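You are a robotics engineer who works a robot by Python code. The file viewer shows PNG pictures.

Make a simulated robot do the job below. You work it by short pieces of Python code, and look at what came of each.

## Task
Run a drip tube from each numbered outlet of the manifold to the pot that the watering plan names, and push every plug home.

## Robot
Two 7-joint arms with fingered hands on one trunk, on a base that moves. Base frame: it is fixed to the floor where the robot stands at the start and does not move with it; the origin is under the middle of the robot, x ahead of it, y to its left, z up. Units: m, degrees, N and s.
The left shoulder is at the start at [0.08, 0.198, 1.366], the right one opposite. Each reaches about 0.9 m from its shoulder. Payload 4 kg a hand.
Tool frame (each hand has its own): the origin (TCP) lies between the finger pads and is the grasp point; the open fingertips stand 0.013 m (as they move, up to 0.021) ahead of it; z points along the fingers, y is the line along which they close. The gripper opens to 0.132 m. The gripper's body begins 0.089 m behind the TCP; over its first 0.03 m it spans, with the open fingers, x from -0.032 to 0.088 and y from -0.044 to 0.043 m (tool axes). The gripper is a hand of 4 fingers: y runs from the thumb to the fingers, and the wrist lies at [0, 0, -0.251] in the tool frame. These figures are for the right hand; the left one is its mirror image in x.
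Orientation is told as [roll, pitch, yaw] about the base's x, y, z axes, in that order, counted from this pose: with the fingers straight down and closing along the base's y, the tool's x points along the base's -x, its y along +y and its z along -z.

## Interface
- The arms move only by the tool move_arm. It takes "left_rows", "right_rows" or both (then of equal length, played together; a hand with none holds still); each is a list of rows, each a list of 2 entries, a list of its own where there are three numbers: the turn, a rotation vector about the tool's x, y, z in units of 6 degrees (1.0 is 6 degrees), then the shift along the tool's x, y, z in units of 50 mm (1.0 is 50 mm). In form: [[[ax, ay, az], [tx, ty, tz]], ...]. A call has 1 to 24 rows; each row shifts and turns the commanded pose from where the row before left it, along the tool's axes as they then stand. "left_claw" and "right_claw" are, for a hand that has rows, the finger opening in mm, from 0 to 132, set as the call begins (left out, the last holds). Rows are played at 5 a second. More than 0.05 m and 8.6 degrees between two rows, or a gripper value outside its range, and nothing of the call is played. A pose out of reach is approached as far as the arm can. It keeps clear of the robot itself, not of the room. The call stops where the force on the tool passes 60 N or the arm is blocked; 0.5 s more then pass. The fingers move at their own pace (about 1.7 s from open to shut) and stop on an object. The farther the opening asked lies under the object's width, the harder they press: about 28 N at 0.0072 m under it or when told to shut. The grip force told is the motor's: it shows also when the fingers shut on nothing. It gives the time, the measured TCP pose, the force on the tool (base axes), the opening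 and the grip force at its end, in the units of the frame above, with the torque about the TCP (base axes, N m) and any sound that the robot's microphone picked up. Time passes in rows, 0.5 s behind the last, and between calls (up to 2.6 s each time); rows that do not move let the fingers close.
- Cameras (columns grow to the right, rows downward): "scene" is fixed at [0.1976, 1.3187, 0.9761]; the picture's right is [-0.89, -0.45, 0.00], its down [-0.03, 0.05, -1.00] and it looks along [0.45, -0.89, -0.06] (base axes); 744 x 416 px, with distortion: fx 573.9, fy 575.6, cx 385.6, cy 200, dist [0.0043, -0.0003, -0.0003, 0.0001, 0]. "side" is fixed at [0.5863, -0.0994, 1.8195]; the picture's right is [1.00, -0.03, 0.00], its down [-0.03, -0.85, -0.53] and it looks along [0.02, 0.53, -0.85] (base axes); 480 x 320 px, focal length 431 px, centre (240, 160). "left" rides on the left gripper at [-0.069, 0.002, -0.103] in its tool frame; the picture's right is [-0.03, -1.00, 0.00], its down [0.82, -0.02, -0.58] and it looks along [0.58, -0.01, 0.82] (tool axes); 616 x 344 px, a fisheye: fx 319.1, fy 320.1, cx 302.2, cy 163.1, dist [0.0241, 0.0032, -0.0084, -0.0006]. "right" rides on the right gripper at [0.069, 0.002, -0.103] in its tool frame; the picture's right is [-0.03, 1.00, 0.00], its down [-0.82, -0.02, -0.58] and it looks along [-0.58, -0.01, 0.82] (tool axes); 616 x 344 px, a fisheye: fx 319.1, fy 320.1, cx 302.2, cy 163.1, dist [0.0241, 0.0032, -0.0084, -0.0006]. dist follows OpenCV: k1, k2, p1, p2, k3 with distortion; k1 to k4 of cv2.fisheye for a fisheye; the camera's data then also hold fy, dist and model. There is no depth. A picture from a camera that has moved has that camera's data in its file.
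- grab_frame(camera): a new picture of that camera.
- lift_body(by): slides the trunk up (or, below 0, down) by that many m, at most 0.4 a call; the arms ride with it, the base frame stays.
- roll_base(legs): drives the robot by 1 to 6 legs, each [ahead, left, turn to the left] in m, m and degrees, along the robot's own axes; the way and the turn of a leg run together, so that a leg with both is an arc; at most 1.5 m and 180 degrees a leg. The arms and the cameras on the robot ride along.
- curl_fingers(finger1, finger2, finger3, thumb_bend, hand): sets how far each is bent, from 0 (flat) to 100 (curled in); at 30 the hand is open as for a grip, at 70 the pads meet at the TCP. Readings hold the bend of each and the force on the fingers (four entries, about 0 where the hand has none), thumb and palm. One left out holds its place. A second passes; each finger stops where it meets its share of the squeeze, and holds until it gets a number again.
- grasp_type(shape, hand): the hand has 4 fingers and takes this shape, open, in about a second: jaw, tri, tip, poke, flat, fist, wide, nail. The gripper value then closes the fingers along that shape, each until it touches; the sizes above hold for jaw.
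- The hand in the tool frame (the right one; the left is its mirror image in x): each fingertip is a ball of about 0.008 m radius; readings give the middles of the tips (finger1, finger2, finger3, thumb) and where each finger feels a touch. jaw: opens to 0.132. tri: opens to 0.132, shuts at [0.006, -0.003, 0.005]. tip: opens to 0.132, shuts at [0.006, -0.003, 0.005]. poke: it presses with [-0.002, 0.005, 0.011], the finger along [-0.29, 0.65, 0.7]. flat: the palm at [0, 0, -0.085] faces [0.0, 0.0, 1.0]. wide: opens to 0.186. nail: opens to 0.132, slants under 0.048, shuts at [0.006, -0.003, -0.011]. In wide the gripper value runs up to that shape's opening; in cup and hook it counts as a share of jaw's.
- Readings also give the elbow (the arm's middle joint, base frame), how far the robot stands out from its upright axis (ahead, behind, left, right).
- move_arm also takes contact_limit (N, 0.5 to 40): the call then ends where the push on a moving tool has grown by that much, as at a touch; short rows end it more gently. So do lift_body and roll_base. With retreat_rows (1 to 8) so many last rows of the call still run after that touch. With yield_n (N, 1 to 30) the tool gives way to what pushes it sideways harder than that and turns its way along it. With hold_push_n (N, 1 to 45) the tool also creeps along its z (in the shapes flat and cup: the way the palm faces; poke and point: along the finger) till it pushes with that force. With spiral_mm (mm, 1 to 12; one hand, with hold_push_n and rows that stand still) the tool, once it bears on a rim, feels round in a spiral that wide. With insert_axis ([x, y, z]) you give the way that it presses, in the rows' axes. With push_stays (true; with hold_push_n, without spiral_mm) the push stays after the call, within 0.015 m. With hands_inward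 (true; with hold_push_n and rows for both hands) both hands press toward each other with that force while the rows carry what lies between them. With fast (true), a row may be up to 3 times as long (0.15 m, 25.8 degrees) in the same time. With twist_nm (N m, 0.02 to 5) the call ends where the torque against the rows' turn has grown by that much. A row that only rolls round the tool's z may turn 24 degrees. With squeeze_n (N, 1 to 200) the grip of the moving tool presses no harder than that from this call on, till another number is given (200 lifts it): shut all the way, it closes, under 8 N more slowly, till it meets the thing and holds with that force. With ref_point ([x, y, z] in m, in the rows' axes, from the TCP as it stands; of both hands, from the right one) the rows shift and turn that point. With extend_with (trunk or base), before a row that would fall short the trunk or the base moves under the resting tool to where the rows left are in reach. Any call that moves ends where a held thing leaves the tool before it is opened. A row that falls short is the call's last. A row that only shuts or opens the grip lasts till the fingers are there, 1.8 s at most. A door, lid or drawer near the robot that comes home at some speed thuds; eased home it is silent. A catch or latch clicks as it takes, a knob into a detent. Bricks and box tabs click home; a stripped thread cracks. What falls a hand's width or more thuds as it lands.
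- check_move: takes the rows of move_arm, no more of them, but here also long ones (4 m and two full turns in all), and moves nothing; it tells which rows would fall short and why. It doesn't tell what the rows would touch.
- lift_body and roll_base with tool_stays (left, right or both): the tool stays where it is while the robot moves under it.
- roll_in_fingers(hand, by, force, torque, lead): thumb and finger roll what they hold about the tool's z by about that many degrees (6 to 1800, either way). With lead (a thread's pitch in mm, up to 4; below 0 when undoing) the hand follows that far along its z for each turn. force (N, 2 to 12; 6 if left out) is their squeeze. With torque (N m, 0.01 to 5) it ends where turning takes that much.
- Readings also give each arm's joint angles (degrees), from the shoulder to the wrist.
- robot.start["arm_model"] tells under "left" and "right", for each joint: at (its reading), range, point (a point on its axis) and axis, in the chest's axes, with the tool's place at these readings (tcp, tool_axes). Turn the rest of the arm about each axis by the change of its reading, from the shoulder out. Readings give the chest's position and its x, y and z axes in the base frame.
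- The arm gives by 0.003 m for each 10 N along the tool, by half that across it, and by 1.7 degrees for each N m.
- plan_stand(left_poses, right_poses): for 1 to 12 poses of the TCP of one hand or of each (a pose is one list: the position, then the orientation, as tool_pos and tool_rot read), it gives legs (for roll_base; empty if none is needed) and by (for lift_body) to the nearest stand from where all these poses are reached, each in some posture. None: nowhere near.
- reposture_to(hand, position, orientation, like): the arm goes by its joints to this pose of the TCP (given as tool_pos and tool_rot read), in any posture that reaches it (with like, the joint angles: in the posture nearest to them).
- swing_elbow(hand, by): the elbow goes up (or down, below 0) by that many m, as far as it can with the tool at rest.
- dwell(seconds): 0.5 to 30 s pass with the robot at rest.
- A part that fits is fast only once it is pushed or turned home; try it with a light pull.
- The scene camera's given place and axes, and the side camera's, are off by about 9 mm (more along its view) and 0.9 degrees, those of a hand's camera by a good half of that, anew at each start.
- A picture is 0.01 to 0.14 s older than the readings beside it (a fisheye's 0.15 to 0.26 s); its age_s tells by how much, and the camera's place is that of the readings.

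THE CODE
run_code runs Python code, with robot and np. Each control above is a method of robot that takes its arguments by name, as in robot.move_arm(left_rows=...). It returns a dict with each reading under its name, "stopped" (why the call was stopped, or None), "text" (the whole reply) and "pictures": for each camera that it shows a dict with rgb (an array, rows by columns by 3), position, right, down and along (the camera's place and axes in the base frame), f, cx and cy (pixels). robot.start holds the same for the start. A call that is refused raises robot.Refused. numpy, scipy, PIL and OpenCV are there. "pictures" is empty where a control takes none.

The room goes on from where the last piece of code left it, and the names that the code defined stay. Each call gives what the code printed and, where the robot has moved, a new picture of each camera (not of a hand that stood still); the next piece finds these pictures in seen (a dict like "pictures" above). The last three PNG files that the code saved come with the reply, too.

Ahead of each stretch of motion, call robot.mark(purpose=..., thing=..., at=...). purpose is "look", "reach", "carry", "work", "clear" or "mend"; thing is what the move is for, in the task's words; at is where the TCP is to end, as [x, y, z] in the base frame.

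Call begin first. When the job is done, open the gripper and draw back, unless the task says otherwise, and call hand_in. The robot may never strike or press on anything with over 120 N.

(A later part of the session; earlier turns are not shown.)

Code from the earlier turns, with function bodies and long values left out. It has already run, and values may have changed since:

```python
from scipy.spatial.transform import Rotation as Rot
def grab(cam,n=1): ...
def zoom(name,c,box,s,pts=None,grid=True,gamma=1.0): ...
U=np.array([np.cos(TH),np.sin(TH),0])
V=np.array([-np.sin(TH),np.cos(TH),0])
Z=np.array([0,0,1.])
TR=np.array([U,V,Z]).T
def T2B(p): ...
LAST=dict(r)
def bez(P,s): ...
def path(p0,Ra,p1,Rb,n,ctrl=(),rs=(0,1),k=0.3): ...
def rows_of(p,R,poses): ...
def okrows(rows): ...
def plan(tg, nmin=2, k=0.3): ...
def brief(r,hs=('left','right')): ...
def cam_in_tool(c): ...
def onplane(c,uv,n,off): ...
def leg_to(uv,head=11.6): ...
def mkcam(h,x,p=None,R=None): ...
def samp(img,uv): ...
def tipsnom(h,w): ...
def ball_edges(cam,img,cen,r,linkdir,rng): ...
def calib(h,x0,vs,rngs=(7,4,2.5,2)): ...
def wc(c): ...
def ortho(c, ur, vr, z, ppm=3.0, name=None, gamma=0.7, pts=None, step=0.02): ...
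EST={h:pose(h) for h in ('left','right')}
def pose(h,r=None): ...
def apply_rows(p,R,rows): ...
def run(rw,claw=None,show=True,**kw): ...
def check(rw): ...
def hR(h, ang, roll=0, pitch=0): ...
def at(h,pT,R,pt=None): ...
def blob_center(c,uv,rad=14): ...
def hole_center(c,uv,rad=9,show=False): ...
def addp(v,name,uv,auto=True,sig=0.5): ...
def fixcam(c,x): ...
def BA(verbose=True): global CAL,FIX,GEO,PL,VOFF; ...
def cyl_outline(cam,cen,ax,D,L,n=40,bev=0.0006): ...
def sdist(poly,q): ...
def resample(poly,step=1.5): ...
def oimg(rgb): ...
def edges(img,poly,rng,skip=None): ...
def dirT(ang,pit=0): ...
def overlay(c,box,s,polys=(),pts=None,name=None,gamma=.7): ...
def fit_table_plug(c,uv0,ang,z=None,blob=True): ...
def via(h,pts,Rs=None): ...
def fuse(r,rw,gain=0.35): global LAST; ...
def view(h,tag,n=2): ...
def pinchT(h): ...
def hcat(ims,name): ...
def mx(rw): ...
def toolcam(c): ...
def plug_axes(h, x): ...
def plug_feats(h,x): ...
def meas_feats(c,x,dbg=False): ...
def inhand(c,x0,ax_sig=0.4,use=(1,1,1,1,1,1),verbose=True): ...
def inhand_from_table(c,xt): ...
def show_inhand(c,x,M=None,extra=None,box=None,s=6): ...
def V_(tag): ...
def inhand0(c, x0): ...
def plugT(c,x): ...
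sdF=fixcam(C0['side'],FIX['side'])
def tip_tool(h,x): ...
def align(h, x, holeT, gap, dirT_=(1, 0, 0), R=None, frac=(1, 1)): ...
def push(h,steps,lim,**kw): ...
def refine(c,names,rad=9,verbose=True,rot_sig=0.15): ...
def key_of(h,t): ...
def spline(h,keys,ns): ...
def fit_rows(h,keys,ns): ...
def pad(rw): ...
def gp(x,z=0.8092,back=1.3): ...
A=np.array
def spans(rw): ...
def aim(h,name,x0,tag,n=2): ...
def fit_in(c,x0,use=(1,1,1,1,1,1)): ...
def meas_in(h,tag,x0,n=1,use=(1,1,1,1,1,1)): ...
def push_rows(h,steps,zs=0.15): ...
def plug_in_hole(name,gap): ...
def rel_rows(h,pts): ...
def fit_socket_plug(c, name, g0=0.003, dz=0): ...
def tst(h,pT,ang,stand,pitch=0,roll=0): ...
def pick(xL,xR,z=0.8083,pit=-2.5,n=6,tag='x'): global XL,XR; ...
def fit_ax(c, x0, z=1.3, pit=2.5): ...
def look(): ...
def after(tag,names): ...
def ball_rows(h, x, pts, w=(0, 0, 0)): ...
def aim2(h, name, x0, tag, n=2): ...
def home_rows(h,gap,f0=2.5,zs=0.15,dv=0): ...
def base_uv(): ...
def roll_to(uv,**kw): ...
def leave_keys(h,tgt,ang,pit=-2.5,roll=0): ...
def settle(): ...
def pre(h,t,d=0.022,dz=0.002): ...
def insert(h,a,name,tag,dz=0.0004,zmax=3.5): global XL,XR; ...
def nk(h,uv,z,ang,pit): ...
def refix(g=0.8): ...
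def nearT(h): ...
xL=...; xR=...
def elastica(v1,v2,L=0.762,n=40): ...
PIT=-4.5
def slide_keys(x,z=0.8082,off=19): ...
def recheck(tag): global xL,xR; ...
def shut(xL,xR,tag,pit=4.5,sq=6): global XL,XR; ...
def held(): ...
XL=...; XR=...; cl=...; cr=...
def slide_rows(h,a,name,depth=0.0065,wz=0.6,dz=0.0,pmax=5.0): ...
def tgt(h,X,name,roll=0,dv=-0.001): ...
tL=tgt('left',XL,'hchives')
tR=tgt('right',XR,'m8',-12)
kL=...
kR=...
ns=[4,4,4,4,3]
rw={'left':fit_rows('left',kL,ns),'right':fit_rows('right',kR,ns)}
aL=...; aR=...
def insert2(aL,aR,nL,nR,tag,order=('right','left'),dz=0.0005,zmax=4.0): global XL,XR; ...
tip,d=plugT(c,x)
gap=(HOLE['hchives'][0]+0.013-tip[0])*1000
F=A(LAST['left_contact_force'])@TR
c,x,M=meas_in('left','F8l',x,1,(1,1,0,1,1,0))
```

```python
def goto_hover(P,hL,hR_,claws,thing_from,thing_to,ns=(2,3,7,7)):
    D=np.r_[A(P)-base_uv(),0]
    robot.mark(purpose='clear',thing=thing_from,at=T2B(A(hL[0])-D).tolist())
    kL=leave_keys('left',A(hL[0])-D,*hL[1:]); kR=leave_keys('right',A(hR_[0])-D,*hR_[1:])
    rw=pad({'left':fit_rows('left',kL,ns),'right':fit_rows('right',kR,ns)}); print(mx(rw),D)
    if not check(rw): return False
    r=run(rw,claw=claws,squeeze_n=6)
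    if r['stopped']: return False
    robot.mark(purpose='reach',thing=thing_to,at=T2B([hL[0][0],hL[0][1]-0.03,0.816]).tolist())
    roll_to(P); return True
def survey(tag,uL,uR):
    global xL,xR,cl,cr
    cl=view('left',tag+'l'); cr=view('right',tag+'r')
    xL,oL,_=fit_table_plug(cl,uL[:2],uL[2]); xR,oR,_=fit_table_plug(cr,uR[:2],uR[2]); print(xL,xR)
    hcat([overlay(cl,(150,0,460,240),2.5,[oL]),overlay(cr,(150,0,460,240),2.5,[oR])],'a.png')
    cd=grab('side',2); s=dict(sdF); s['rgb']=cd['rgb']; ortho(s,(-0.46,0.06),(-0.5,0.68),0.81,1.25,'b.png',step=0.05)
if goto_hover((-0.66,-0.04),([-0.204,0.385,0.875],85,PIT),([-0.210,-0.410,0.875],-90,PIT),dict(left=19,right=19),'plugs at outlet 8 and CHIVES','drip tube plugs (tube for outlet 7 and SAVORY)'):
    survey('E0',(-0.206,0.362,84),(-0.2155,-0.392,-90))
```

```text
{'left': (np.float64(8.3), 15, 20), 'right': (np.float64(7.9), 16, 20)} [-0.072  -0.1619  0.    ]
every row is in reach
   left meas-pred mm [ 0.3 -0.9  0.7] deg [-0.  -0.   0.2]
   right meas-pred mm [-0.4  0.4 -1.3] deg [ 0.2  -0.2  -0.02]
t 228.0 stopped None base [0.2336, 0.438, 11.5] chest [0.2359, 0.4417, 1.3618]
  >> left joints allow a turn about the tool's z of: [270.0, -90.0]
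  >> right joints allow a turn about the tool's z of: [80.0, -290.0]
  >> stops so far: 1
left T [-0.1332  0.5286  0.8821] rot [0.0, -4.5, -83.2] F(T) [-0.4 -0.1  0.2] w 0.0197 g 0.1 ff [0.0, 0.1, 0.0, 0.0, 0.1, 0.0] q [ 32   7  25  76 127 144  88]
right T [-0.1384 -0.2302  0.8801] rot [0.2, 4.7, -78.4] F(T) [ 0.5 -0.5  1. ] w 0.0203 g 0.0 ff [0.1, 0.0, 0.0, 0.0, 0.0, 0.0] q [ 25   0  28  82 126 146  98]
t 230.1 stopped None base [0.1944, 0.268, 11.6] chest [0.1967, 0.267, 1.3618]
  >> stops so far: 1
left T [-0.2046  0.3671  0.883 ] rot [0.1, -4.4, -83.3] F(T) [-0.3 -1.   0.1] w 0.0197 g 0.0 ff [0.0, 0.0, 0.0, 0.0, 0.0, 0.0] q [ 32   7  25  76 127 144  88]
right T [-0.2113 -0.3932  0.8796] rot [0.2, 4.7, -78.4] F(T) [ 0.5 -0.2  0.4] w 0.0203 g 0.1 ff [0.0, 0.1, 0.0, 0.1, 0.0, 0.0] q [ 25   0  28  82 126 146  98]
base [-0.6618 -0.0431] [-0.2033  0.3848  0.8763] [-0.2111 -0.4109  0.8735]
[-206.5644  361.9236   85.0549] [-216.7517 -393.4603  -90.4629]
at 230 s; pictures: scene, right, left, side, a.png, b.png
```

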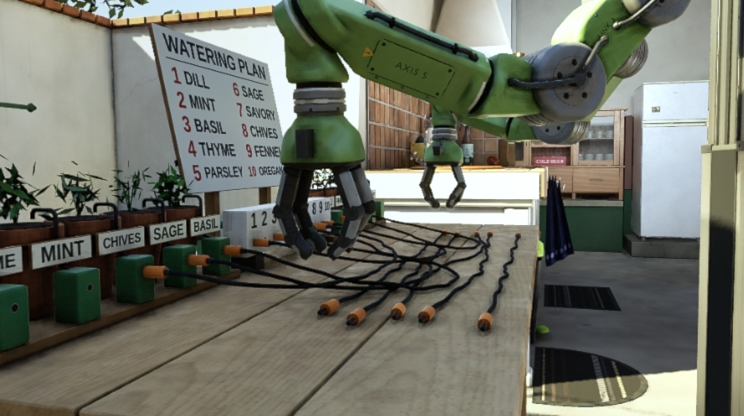

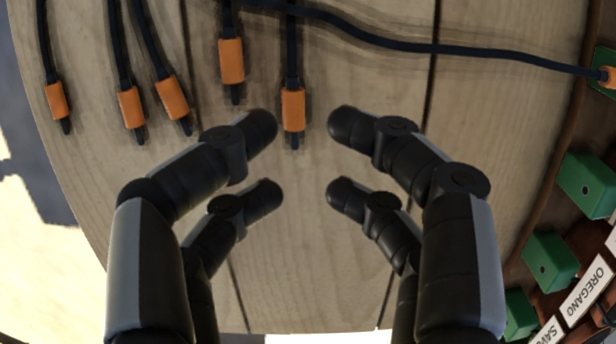

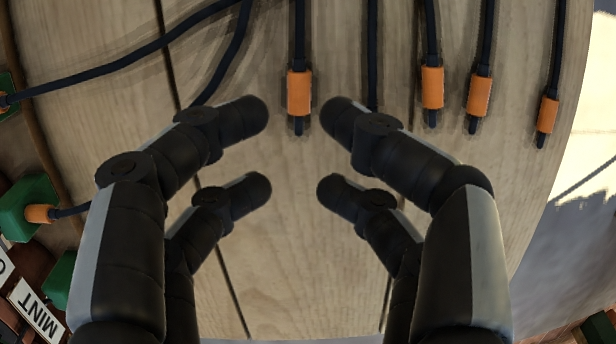

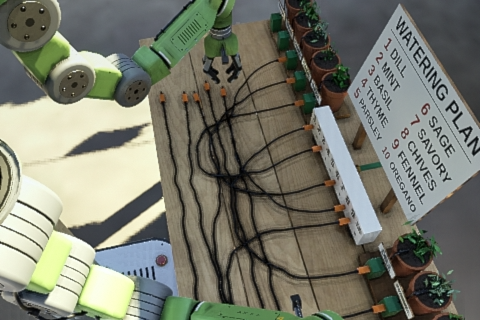

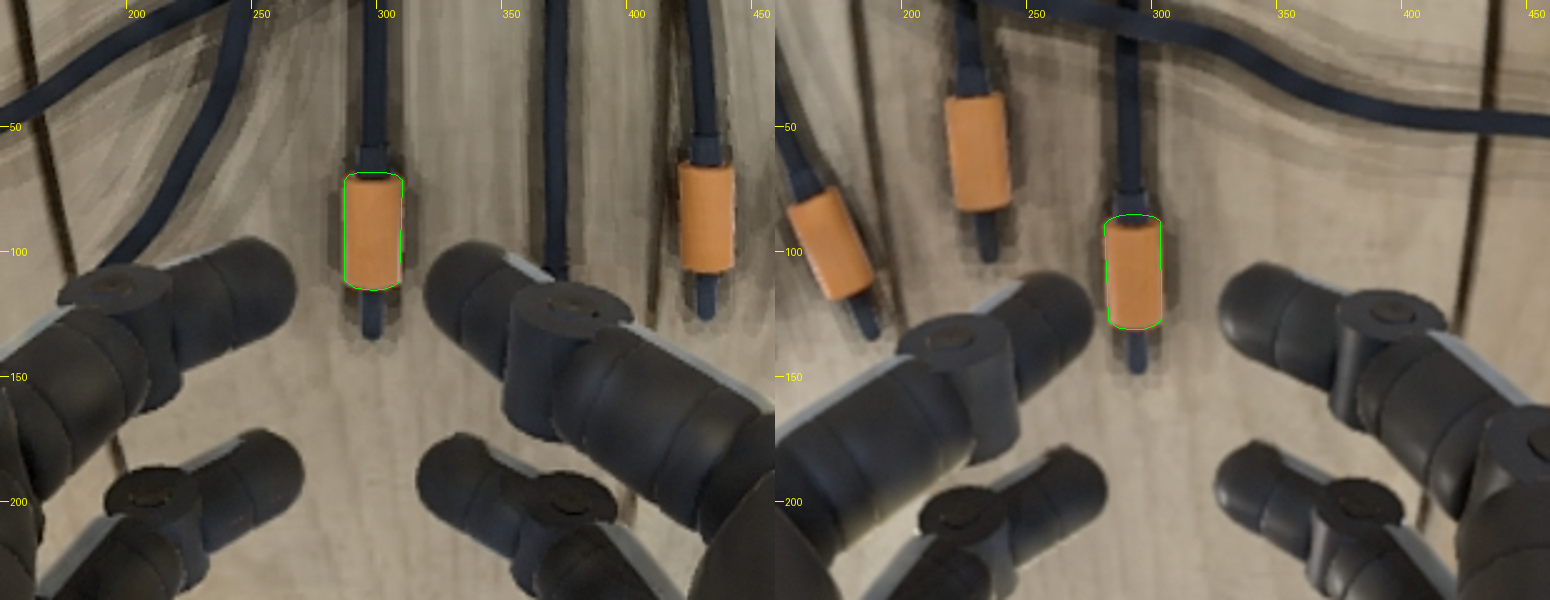

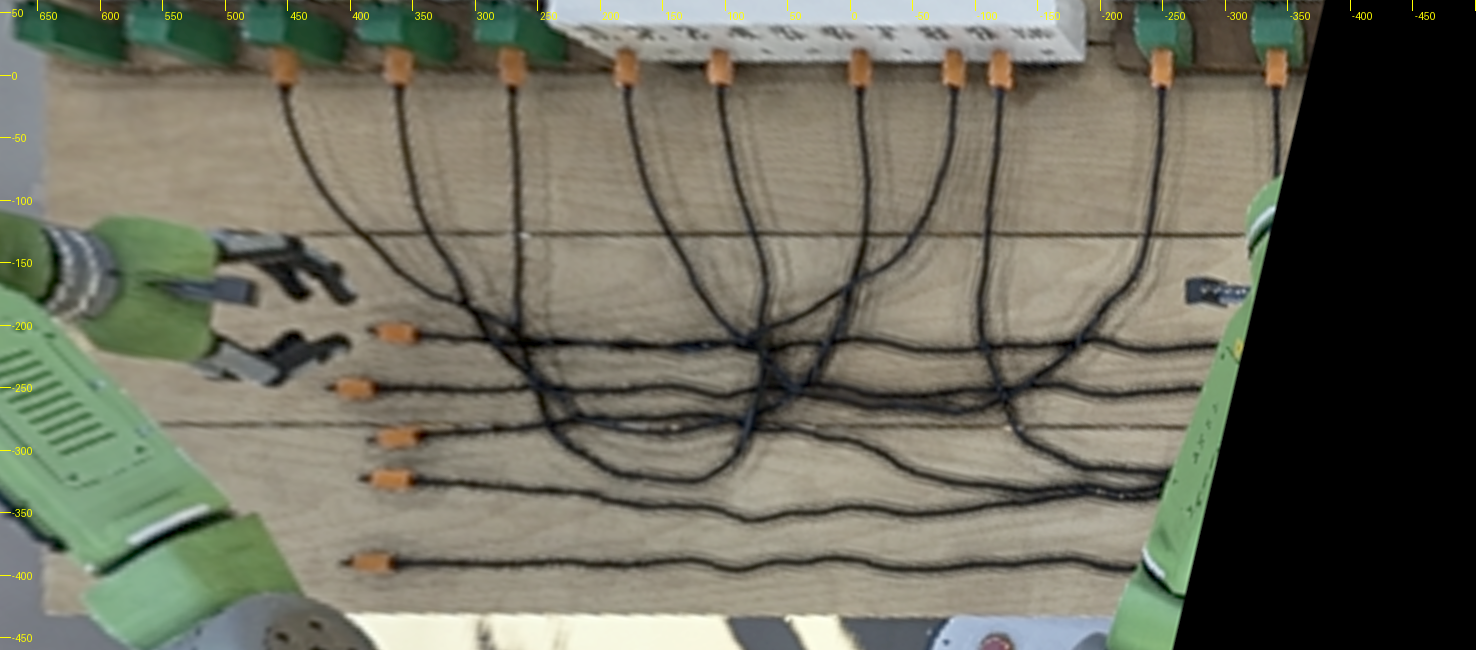

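```python
xRo=xR+[5.5,0,0]
rw={'left':fit_rows('left',slide_keys(xL),[3,2,3,2]),'right':fit_rows('right',slide_keys(xRo),[3,2,3,2])}
r=run(pad(rw),claw=dict(right=28),contact_limit=9)
recheck('E2')
```

```text
left meas-pred mm [0.6 0.1 1.2] deg [ 0.38 -0.23  0.16]
   right meas-pred mm [1.2 2.1 0.7] deg [-0.2   0.   -0.04]
t 234.3 stopped None base [0.1945, 0.2681, 11.6] chest [0.197, 0.2688, 1.3618]
  >> left joints allow a turn about the tool's z of: [280.0, -70.0]
  >> right joints allow a turn about the tool's z of: [60.0, -290.0]
  >> stops so far: 1
left T [-0.2076  0.3433  0.8158] rot [0.2, -4.1, -83.2] F(T) [-0.6  1.4  5.5] w 0.0201 g 0.0 ff [0.0, 0.5, 4.7, 0.1, 0.1, 0.1] q [ 29   8  15  76 139 126 102]
right T [-0.2099 -0.3725  0.8153] rot [0.0, 4.3, -78.9] F(T) [ 0.1 -0.2  1.8] w 0.0281 g 0.1 ff [0.0, 0.7, 0.7, 0.0, 0.0, 0.1] q [ 22   2  17  82 139 128 113]
[-206.1456  362.42     85.8926] [-216.1135 -390.6567  -90.467 ]
[1.8 0.2 2.4 0.7 4.1] [-0.6 -5.3  1.5  0.   4.4]
at 234 s; pictures: scene, right, left, side
```

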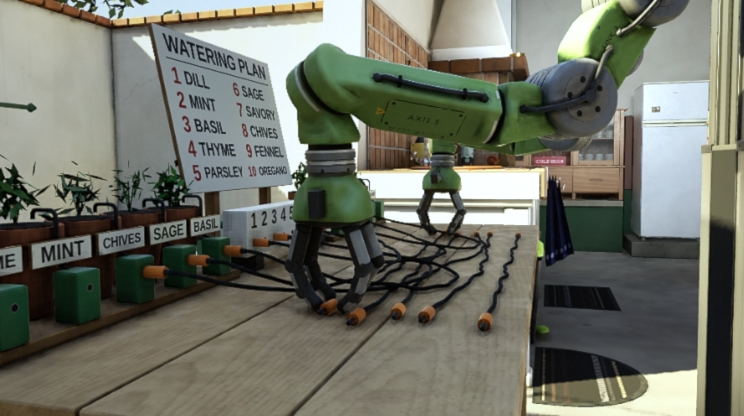

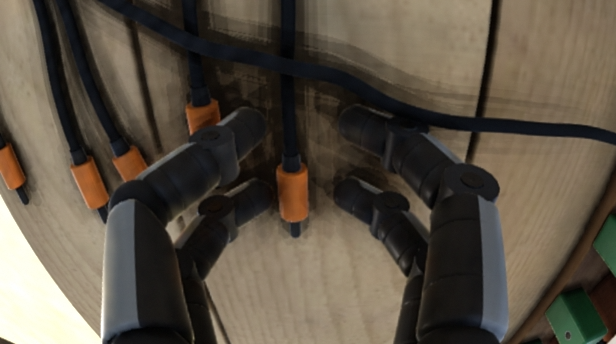

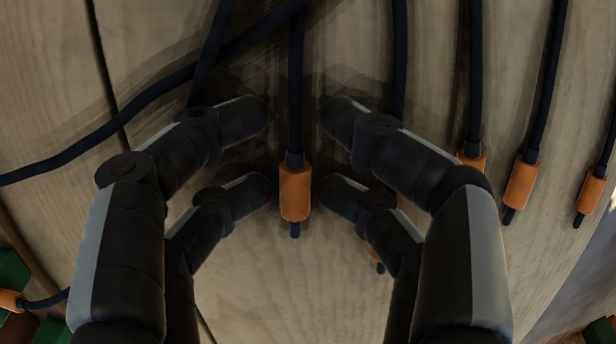

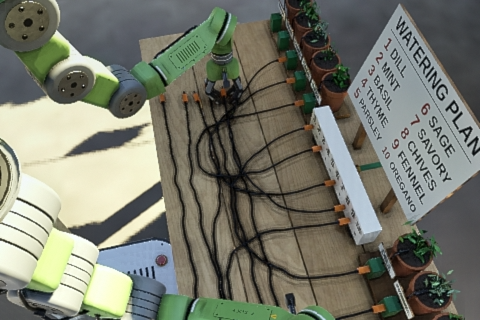

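```python
r=shut(xL,xR,'E')
robot.mark(purpose='carry',thing='drip tube for outlet 7 and SAVORY',at=T2B([-0.06,-0.061,0.855]).tolist())
kL=[(A([-0.211,0.361,0.848]),87,0,2),(A([-0.25,0.358,0.888]),89,0,7),(A([-0.30,0.349,0.912]),89,0,9),(A([-0.352,0.336,0.926]),87,0,10)]
kR=[(A([-0.213,-0.390,0.848]),-90,0,2),(A([-0.25,-0.391,0.888]),-89,0,7),(A([-0.30,-0.398,0.912]),-89,0,9),(A([-0.352,-0.409,0.926]),-87,0,10)]
ns=[3,3,3,5]
rw={'left':fit_rows('left',kL,ns),'right':fit_rows('right',kR,ns)}
print(mx(rw),spans(rw)[1])
if held() and check(rw):
    r=run(rw); look()
    cl,XL,ML=meas_in('left','E_l4',XL); cr,XR,MR=meas_in('right','E_r4',XR)
```

```text
left meas-pred mm [ 0.9  0.6 -1.2] deg [ 0.19 -0.12  0.05]
   right meas-pred mm [0.6 1.6 0.4] deg [-0.13 -0.2   0.06]
t 236.7 stopped None base [0.1945, 0.2681, 11.6] chest [0.1973, 0.2689, 1.3618]
  >> left joints allow a turn about the tool's z of: [280.0, -70.0]
  >> right joints allow a turn about the tool's z of: [60.0, -290.0]
  >> stops so far: 1
left T [-0.2073  0.3437  0.8134] rot [0.1, -4.3, -83.3] F(T) [0.7 1.2 4.3] w 0.0006 g 6.1 ff [0.1, 6.1, 6.5, 0.0, 0.1, 0.0] q [ 29   8  15  76 139 126 102]
right T [-0.21   -0.3723  0.8152] rot [0.2, 4.3, -78.8] F(T) [0.3 0.3 1.5] w 0.0 g 5.9 ff [0.0, 6.5, 5.3, 0.0, 0.0, 0.0] q [ 22   2  17  82 139 128 113]
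left inhand [ 1.24  0.08  0.15 -0.56  6.8 ] res [-0.14  0.37 -0.16  0.03 -0.08  0.05]
left on table [ 2.39  0.05  1.42 -0.49  7.61]
left [[-0.0182, 0.007, 0.0056], [0.0179, 0.0126, 0.0045], [0.018, -0.0135, 0.0036], [-0.0196, -0.007, 0.0056]]
right inhand [-0.05  0.42  1.5  -2.28  7.  ] res [-0.02  0.05 -0.04 -0.05  0.12 -0.07]
right on table [-0.17  0.43  1.4  -2.3   6.92]
right [[0.0181, 0.0093, 0.0065], [-0.0185, 0.0138, 0.0051], [-0.0174, -0.0118, 0.0051], [0.018, -0.0061, 0.0069]]
{'left': (np.float64(2.6), 20, 14), 'right': (np.float64(2.5), 20, 14)} [751. 751. 751. 751. 750. 749. 748. 748. 747. 746. 746. 745. 745. 745.]
every row is in reach
   left meas-pred mm [ 1.7  0.3 -0.6] deg [-0.01 -0.2  -0.03]
   right meas-pred mm [-0.1  1.2  1. ] deg [-0.31  0.28 -0.15]
t 240.5 stopped None base [0.1945, 0.2681, 11.6] chest [0.1964, 0.2687, 1.3608]
  >> left joints allow a turn about the tool's z of: [80.0, -100.0]
  >> right joints allow a turn about the tool's z of: [100.0, -60.0]
  >> stops so far: 1
left T [-0.3513  0.3177  0.9272] rot [0.2, 10.0, -81.4] F(T) [ 0.1 -0.6 -0.5] w 0.0 g 6.1 ff [0.0, 4.6, 4.6, 0.0, 0.0, 0.0] q [ 28 -32  40 111 108 151  83]
right T [-0.3531 -0.3893  0.9288] rot [-0.3, -10.3, -75.5] F(T) [-0.2  0.4 -0.7] w 0.0 g 5.8 ff [0.1, 5.4, 5.0, 0.0, 0.0, 0.0] q [ 25 -34  42 110 108 151  85]
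left inhand [ 2.46  0.27  2.06 -0.85  7.81] res [-0.14  0.31 -0.13 -0.09  0.3  -0.16]
right inhand [-0.08  0.09  0.82 -2.03  9.71] res [-0.21  2.11 -0.23 -0.09  0.3  -0.16]
at 241 s; pictures: scene, right, left, side, c.png, a.png, b.png
```

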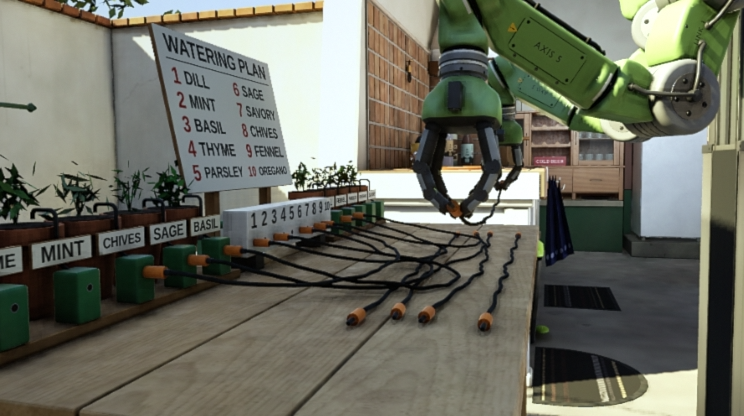

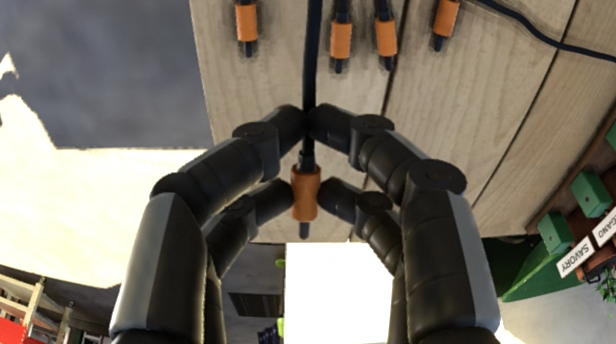

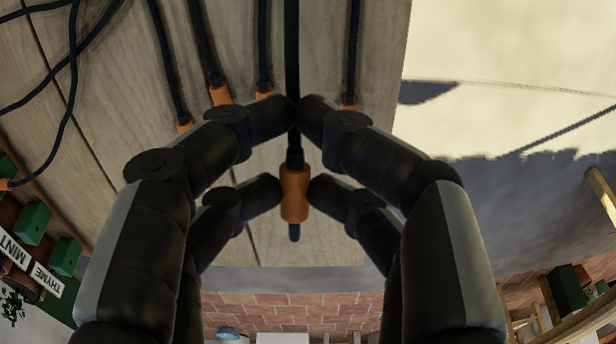

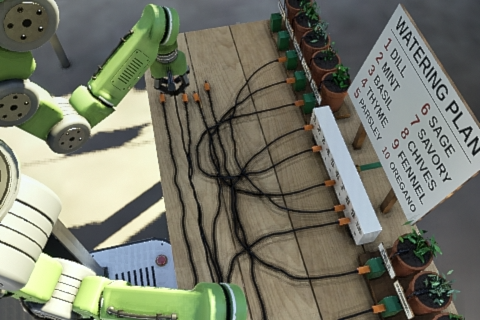

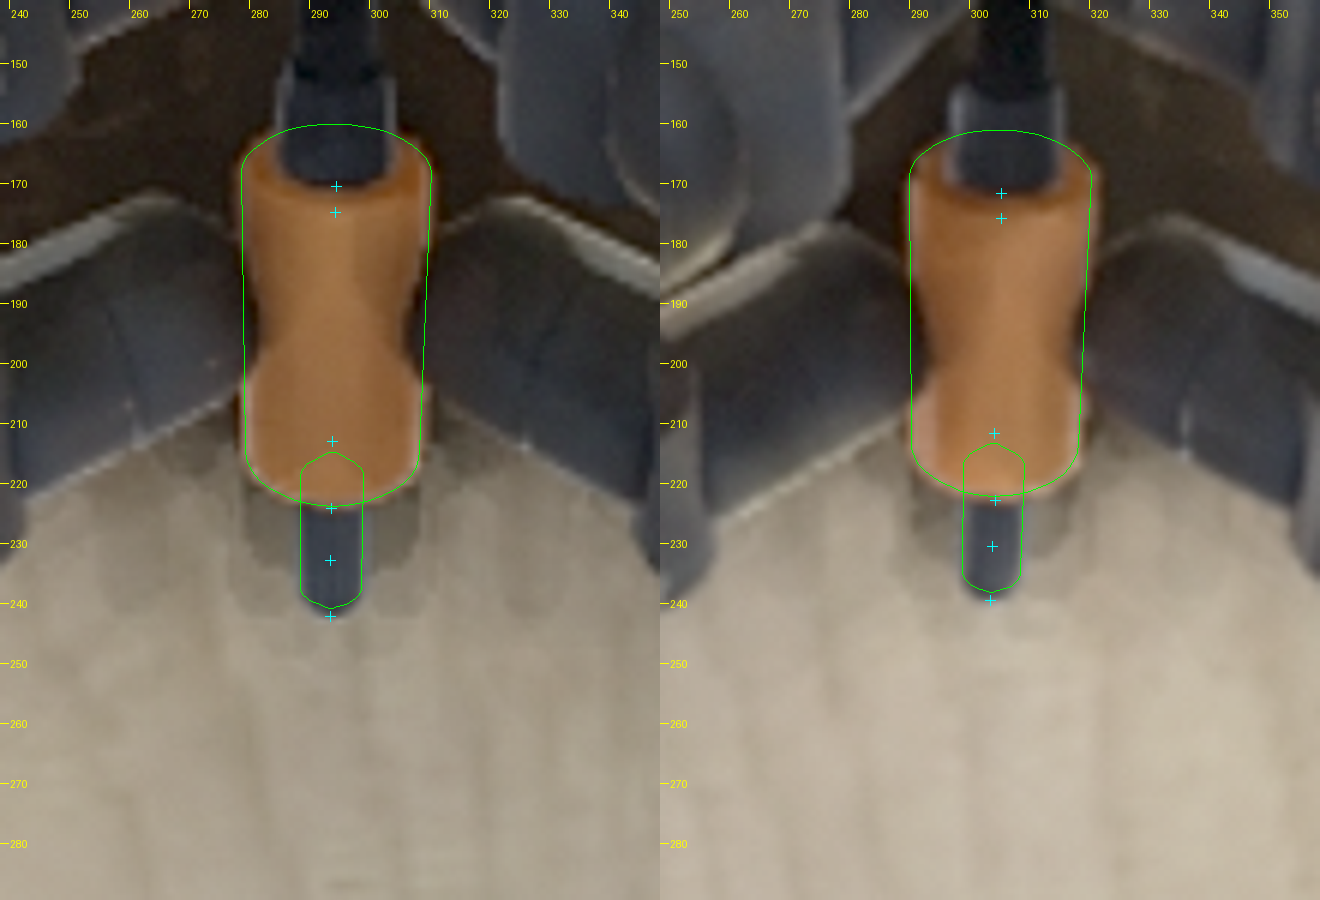

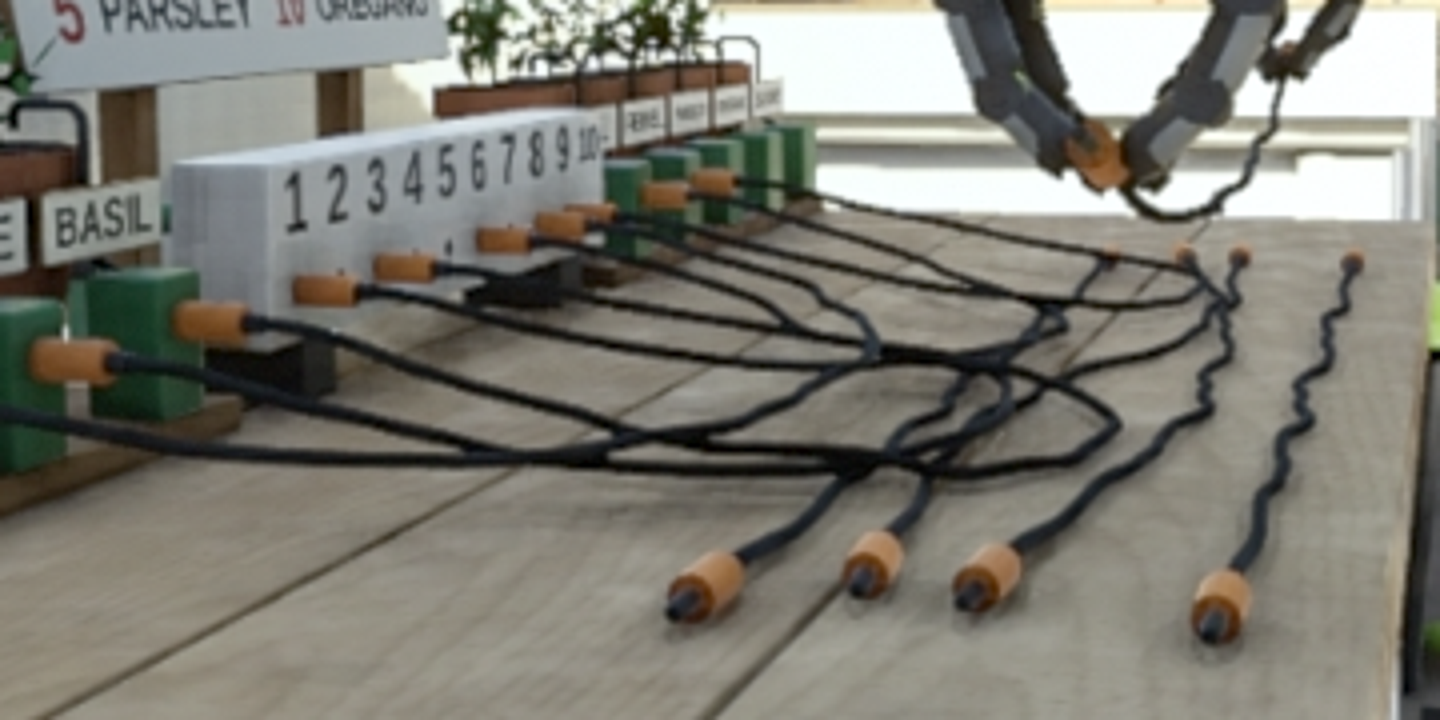

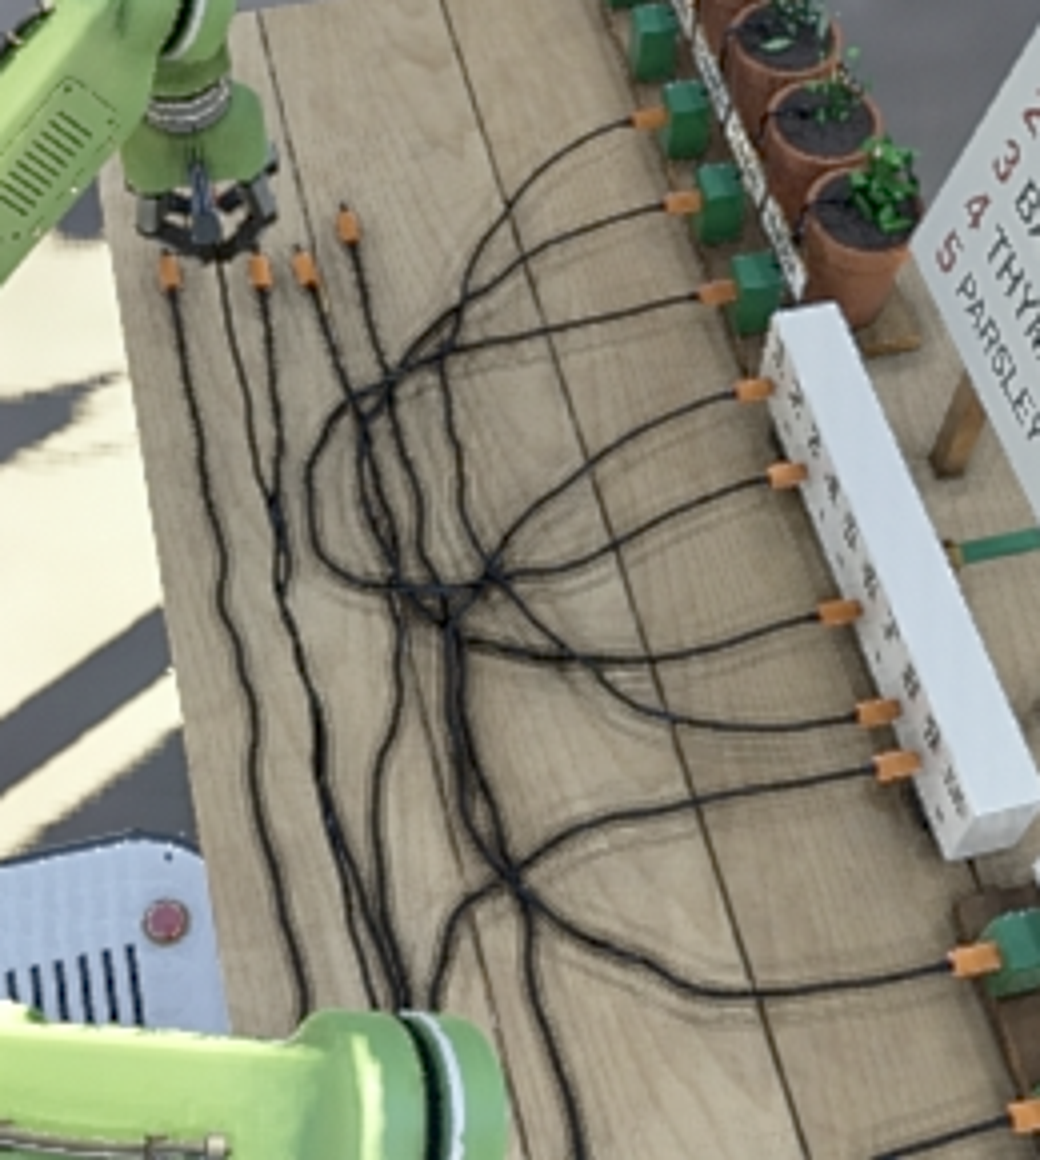

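```python
XR=A([-0.17,0.1,1.9,-2.1,7.0]); XL=XL+[-0.35,0,-0.4,0,-0.3]
roll_to((-0.59,-0.255))
tL=tgt('left',XL,'m7'); tR=tgt('right',XR,'hsavory')
kL=[(A([-0.205,0.04,0.918]),74,0,10),(A([-0.128,-0.005,0.905]),48,0,7),(A([-0.086,-0.046,0.884]),20,0,0),pre('left',tL,0.02,0.003),tL]
kR=[(A([-0.205,-0.69,0.915]),-74,0,10),(A([-0.128,-0.668,0.895]),-48,0,7),(A([-0.083,-0.635,0.872]),-21,0,0),pre('right',tR),tR]
ns=[4,4,4,4,3]
rw={'left':fit_rows('left',kL,ns),'right':fit_rows('right',kR,ns)}
print(mx(rw),spans(rw)[1])
if held() and len(rw['left'])==len(rw['right']) and check(rw):
    r=run(rw)
    aL=aim('left','m7',XL,'E_l5',1); aR=aim('right','hsavory',XR,'E_r5',1)
    hcat([show_inhand(aL[0],aL[1],aL[2],[aL[3]]),show_inhand(aR[0],aR[1],aR[2],[aR[3]])],'a.png')
    zoom('b.png',aL[0],(150,80,450,344),4,gamma=.55)
```

```text
t 245.1 stopped None base [0.3111, 0.0766, 11.6] chest [0.3113, 0.0694, 1.3614]
  >> stops so far: 1
left T [-0.2814  0.1008  0.927 ] rot [0.1, 10.0, -81.3] F(T) [ 0.7 -0.7  0.5] w 0.0 g 6.1 ff [0.1, 4.4, 4.7, 0.0, 0.0, 0.0] q [ 28 -32  40 111 108 151  83]
right T [-0.2795 -0.6074  0.9279] rot [-0.3, -10.1, -75.2] F(T) [-0.8  0.9  0.3] w 0.0 g 5.8 ff [0.0, 5.3, 5.0, 0.1, 0.1, 0.0] q [ 25 -34  42 111 108 150  85]
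base [-0.5893 -0.2597] [-0.2804  0.1196  0.9253] [-0.2793 -0.6244  0.9264]
{'left': (np.float64(7.7), 33, 19), 'right': (np.float64(7.9), 30, 19)} [745. 745. 740. 730. 715. 698. 681. 663. 644. 624. 605. 589. 575. 562. 552. 547. 547. 547. 547.]
every row is in reach
   left meas-pred mm [-0.7  0.2  1.1] deg [-0.2  -0.1   0.07]
   right meas-pred mm [ 0.8  1.4 -1.1] deg [-0.23  0.01  0.03]
t 249.7 stopped None base [0.311, 0.0768, 11.6] chest [0.3131, 0.073, 1.3614]
  >> left joints allow a turn about the tool's z of: [220.0, -130.0]
  >> right joints allow a turn about the tool's z of: [150.0, -210.0]
  >> stops so far: 1
left T [-0.0559 -0.0625  0.8581] rot [0.2, -4.9, -167.5] F(T) [ 0.3 -1.  -0.1] w 0.0 g 6.1 ff [0.0, 4.4, 4.8, 0.1, 0.1, 0.1] q [  0  13  25  63 131 134  42]
right T [-0.0521 -0.6092  0.8577] rot [-0.1, 7.0, 13.7] F(T) [-1.4  0.9 -0.1] w 0.0 g 5.6 ff [0.0, 5.2, 4.9, 0.1, 0.1, 0.1] q [ 18  20  25  51 131 129  24]
left inhand [ 2.19 -0.04  1.78 -0.24  7.03] res [-0.15  0.36 -0.14 -0.04  0.11 -0.07]
left m7 hole seen [  4.7 -63.2 848.2] model [  4.7 -61.2 849.8] area 102 ball [-10.  -62.1 849.9] dir [0.6 2.1]
right inhand [-0.16  0.09  1.96 -1.83  5.9 ] res [-0.01  0.01  0.   -0.06  0.19 -0.11]
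right hsavory hole seen [   4.5 -610.2  848.5] model [   4.5 -608.9  849.8] area 61 ball [  -9.7 -609.3  848.9] dir [ 0.3 -1.1]
at 250 s; pictures: scene, right, left, side, a.png, b.png
```

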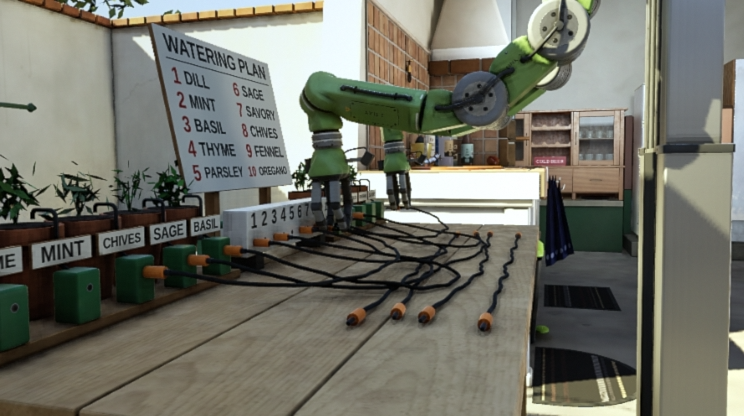

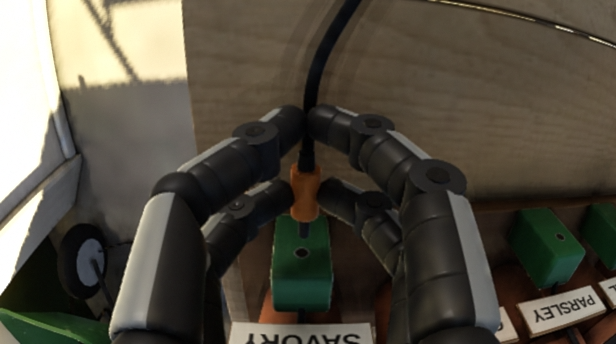

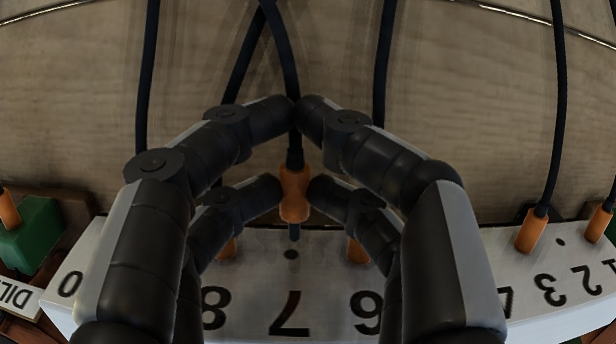

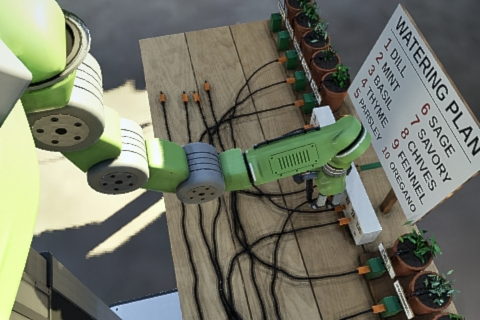

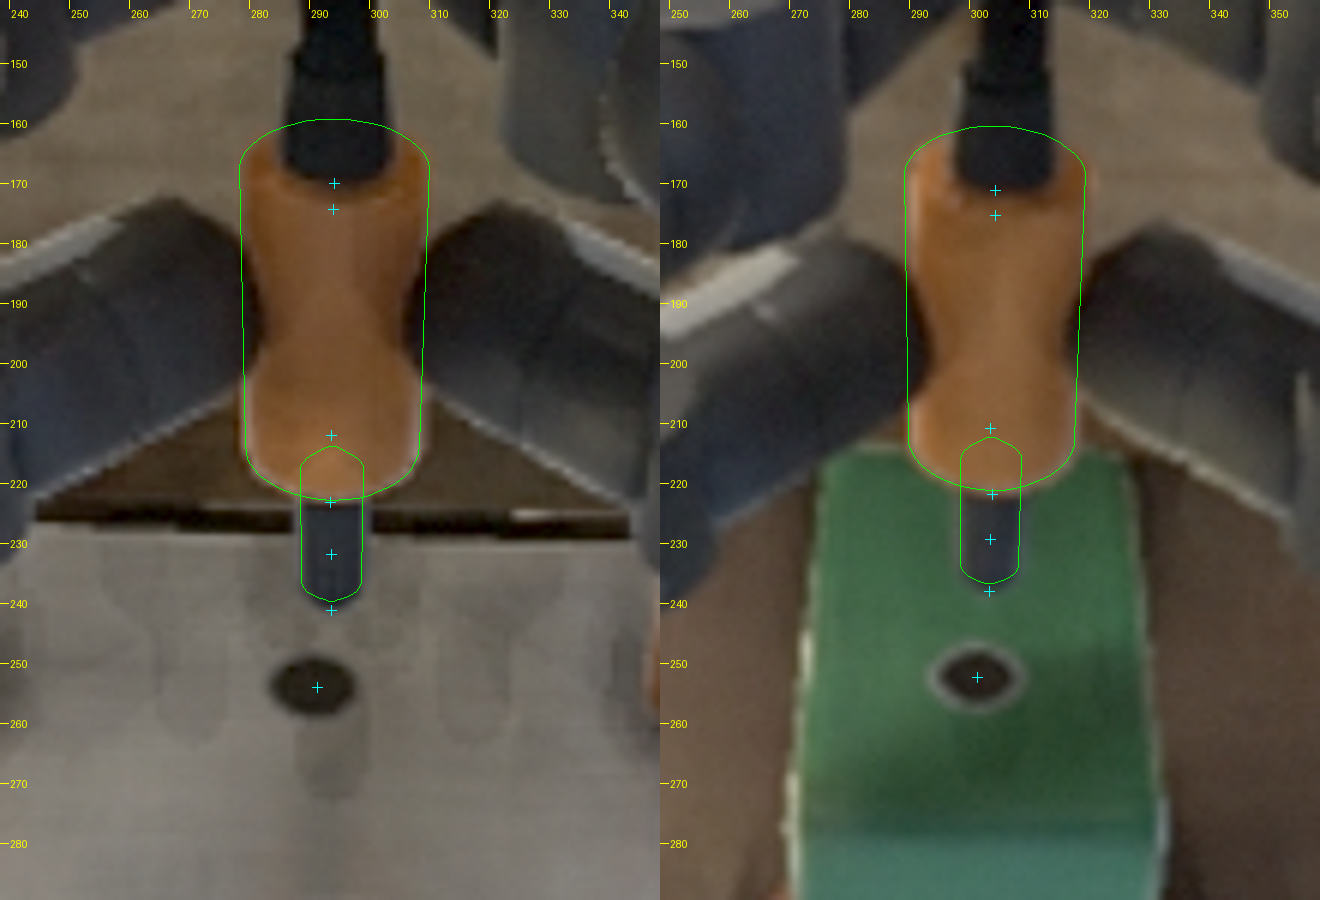

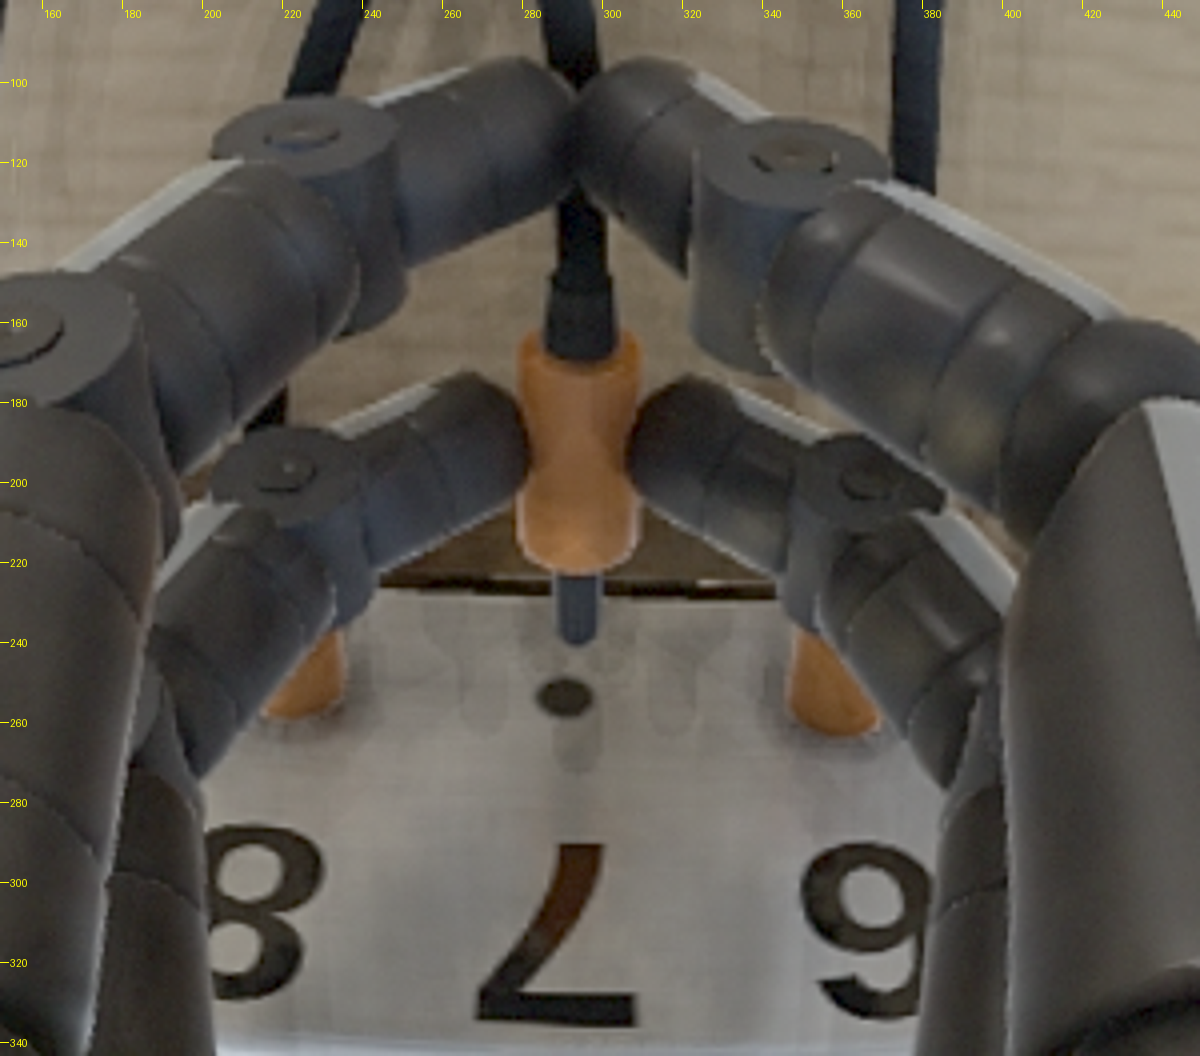

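```python
slide_rows.__defaults__=(0.0065,0.6,0.0,6.2)
robot.mark(purpose='work',thing='plugs into outlet 7 and the SAVORY pot',at=T2B([-0.026,-0.061,0.858]).tolist())
print(insert2(aL,aR,'m7','hsavory','E6',order=('right','left'),dz=0.0006))
```

```text
left du,dv,dz [21.7 -1.1 -0.4] turn [ 0.   1.  -0.5]
right du,dv,dz [21.2 -0.9  0.8] turn [-0.  -0.9 -0.2]
   left meas-pred mm [ 0.5  0.6 -0.2] deg [0.15 0.25 0.02]
   right meas-pred mm [-0.9  0.4  0.1] deg [-0.11 -0.22  0.23]
t 251.6 stopped None base [0.3109, 0.0767, 11.6] chest [0.3118, 0.0722, 1.3615]
  >> left joints allow a turn about the tool's z of: [220.0, -130.0]
  >> right joints allow a turn about the tool's z of: [140.0, -210.0]
  >> stops so far: 1
left T [-0.0332 -0.0627  0.8576] rot [-0.1, -6.2, -168.0] F(T) [-3.8 -0.2 -0.3] w 0.0001 g 5.4 ff [0.0, 4.8, 5.0, 0.1, 0.0, 0.0] q [  0  20  21  57 132 131  43]
right T [-0.0324 -0.6105  0.8587] rot [-0.1, 5.9, 13.7] F(T) [-3.2  0.5  0.1] w 0.0 g 6.1 ff [0.1, 5.3, 5.8, 0.0, 0.0, 0.1] q [ 17  25  21  48 134 125  27]
left inhand [ 2.18 -0.17  2.42 -1.28  8.02] res [ 0.01 -0.01  0.   -0.    0.   -0.  ]
left ball [ 0.0121 -0.0631  0.8489] gap 5.6
right inhand [-0.17 -0.05  2.53 -3.74  6.33] res [ 0. -0. -0. -0.  0. -0.]
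right ball [ 0.0105 -0.6106  0.8496] gap 7.0
   right meas-pred mm [-1.1  0.5  0.2] deg [-0.11 -0.22  0.13]
t 253.8 stopped None base [0.3112, 0.0768, 11.7] chest [0.3129, 0.0703, 1.361]
  >> right joints allow a turn about the tool's z of: [140.0, -210.0]
  >> heard: snap
  >> stops so far: 1
right T [-0.0266 -0.6103  0.8594] rot [-0.1, 5.9, 13.6] F(T) [ 3.3 -1.6 -0.9] w 0.0 g 20.1 ff [0.0, 16.2, 17.8, 0.0, 0.1, 0.0] q [ 17  27  20  47 134 124  28]
right inhand [-0.17 -0.13  2.32 -2.02  6.13] res [-0.  0.  0.  0. -0.  0.]
right ball [ 0.0164 -0.6099  0.8504]
   left meas-pred mm [ 2.2  0.7 -0.1] deg [0.15 0.05 0.02]
t 255.7 stopped None base [0.3112, 0.0768, 11.6] chest [0.3134, 0.0726, 1.3624]
  >> left joints allow a turn about the tool's z of: [220.0, -130.0]
  >> heard: snap
  >> stops so far: 1
left T [-0.0271 -0.0626  0.8582] rot [-0.1, -6.0, -168.0] F(T) [-0.2  0.6  1.6] w 0.0001 g 19.9 ff [0.0, 18.2, 17.3, 0.1, 0.0, 0.0] q [  0  21  21  56 133 130  43]
left inhand [ 2.2  -0.27  3.58 -0.08  3.34] res [-0.03  0.03  0.    0.   -0.    0.  ]
left ball [ 0.0166 -0.0631  0.8464]
True
at 256 s; pictures: scene, right, left, side
```

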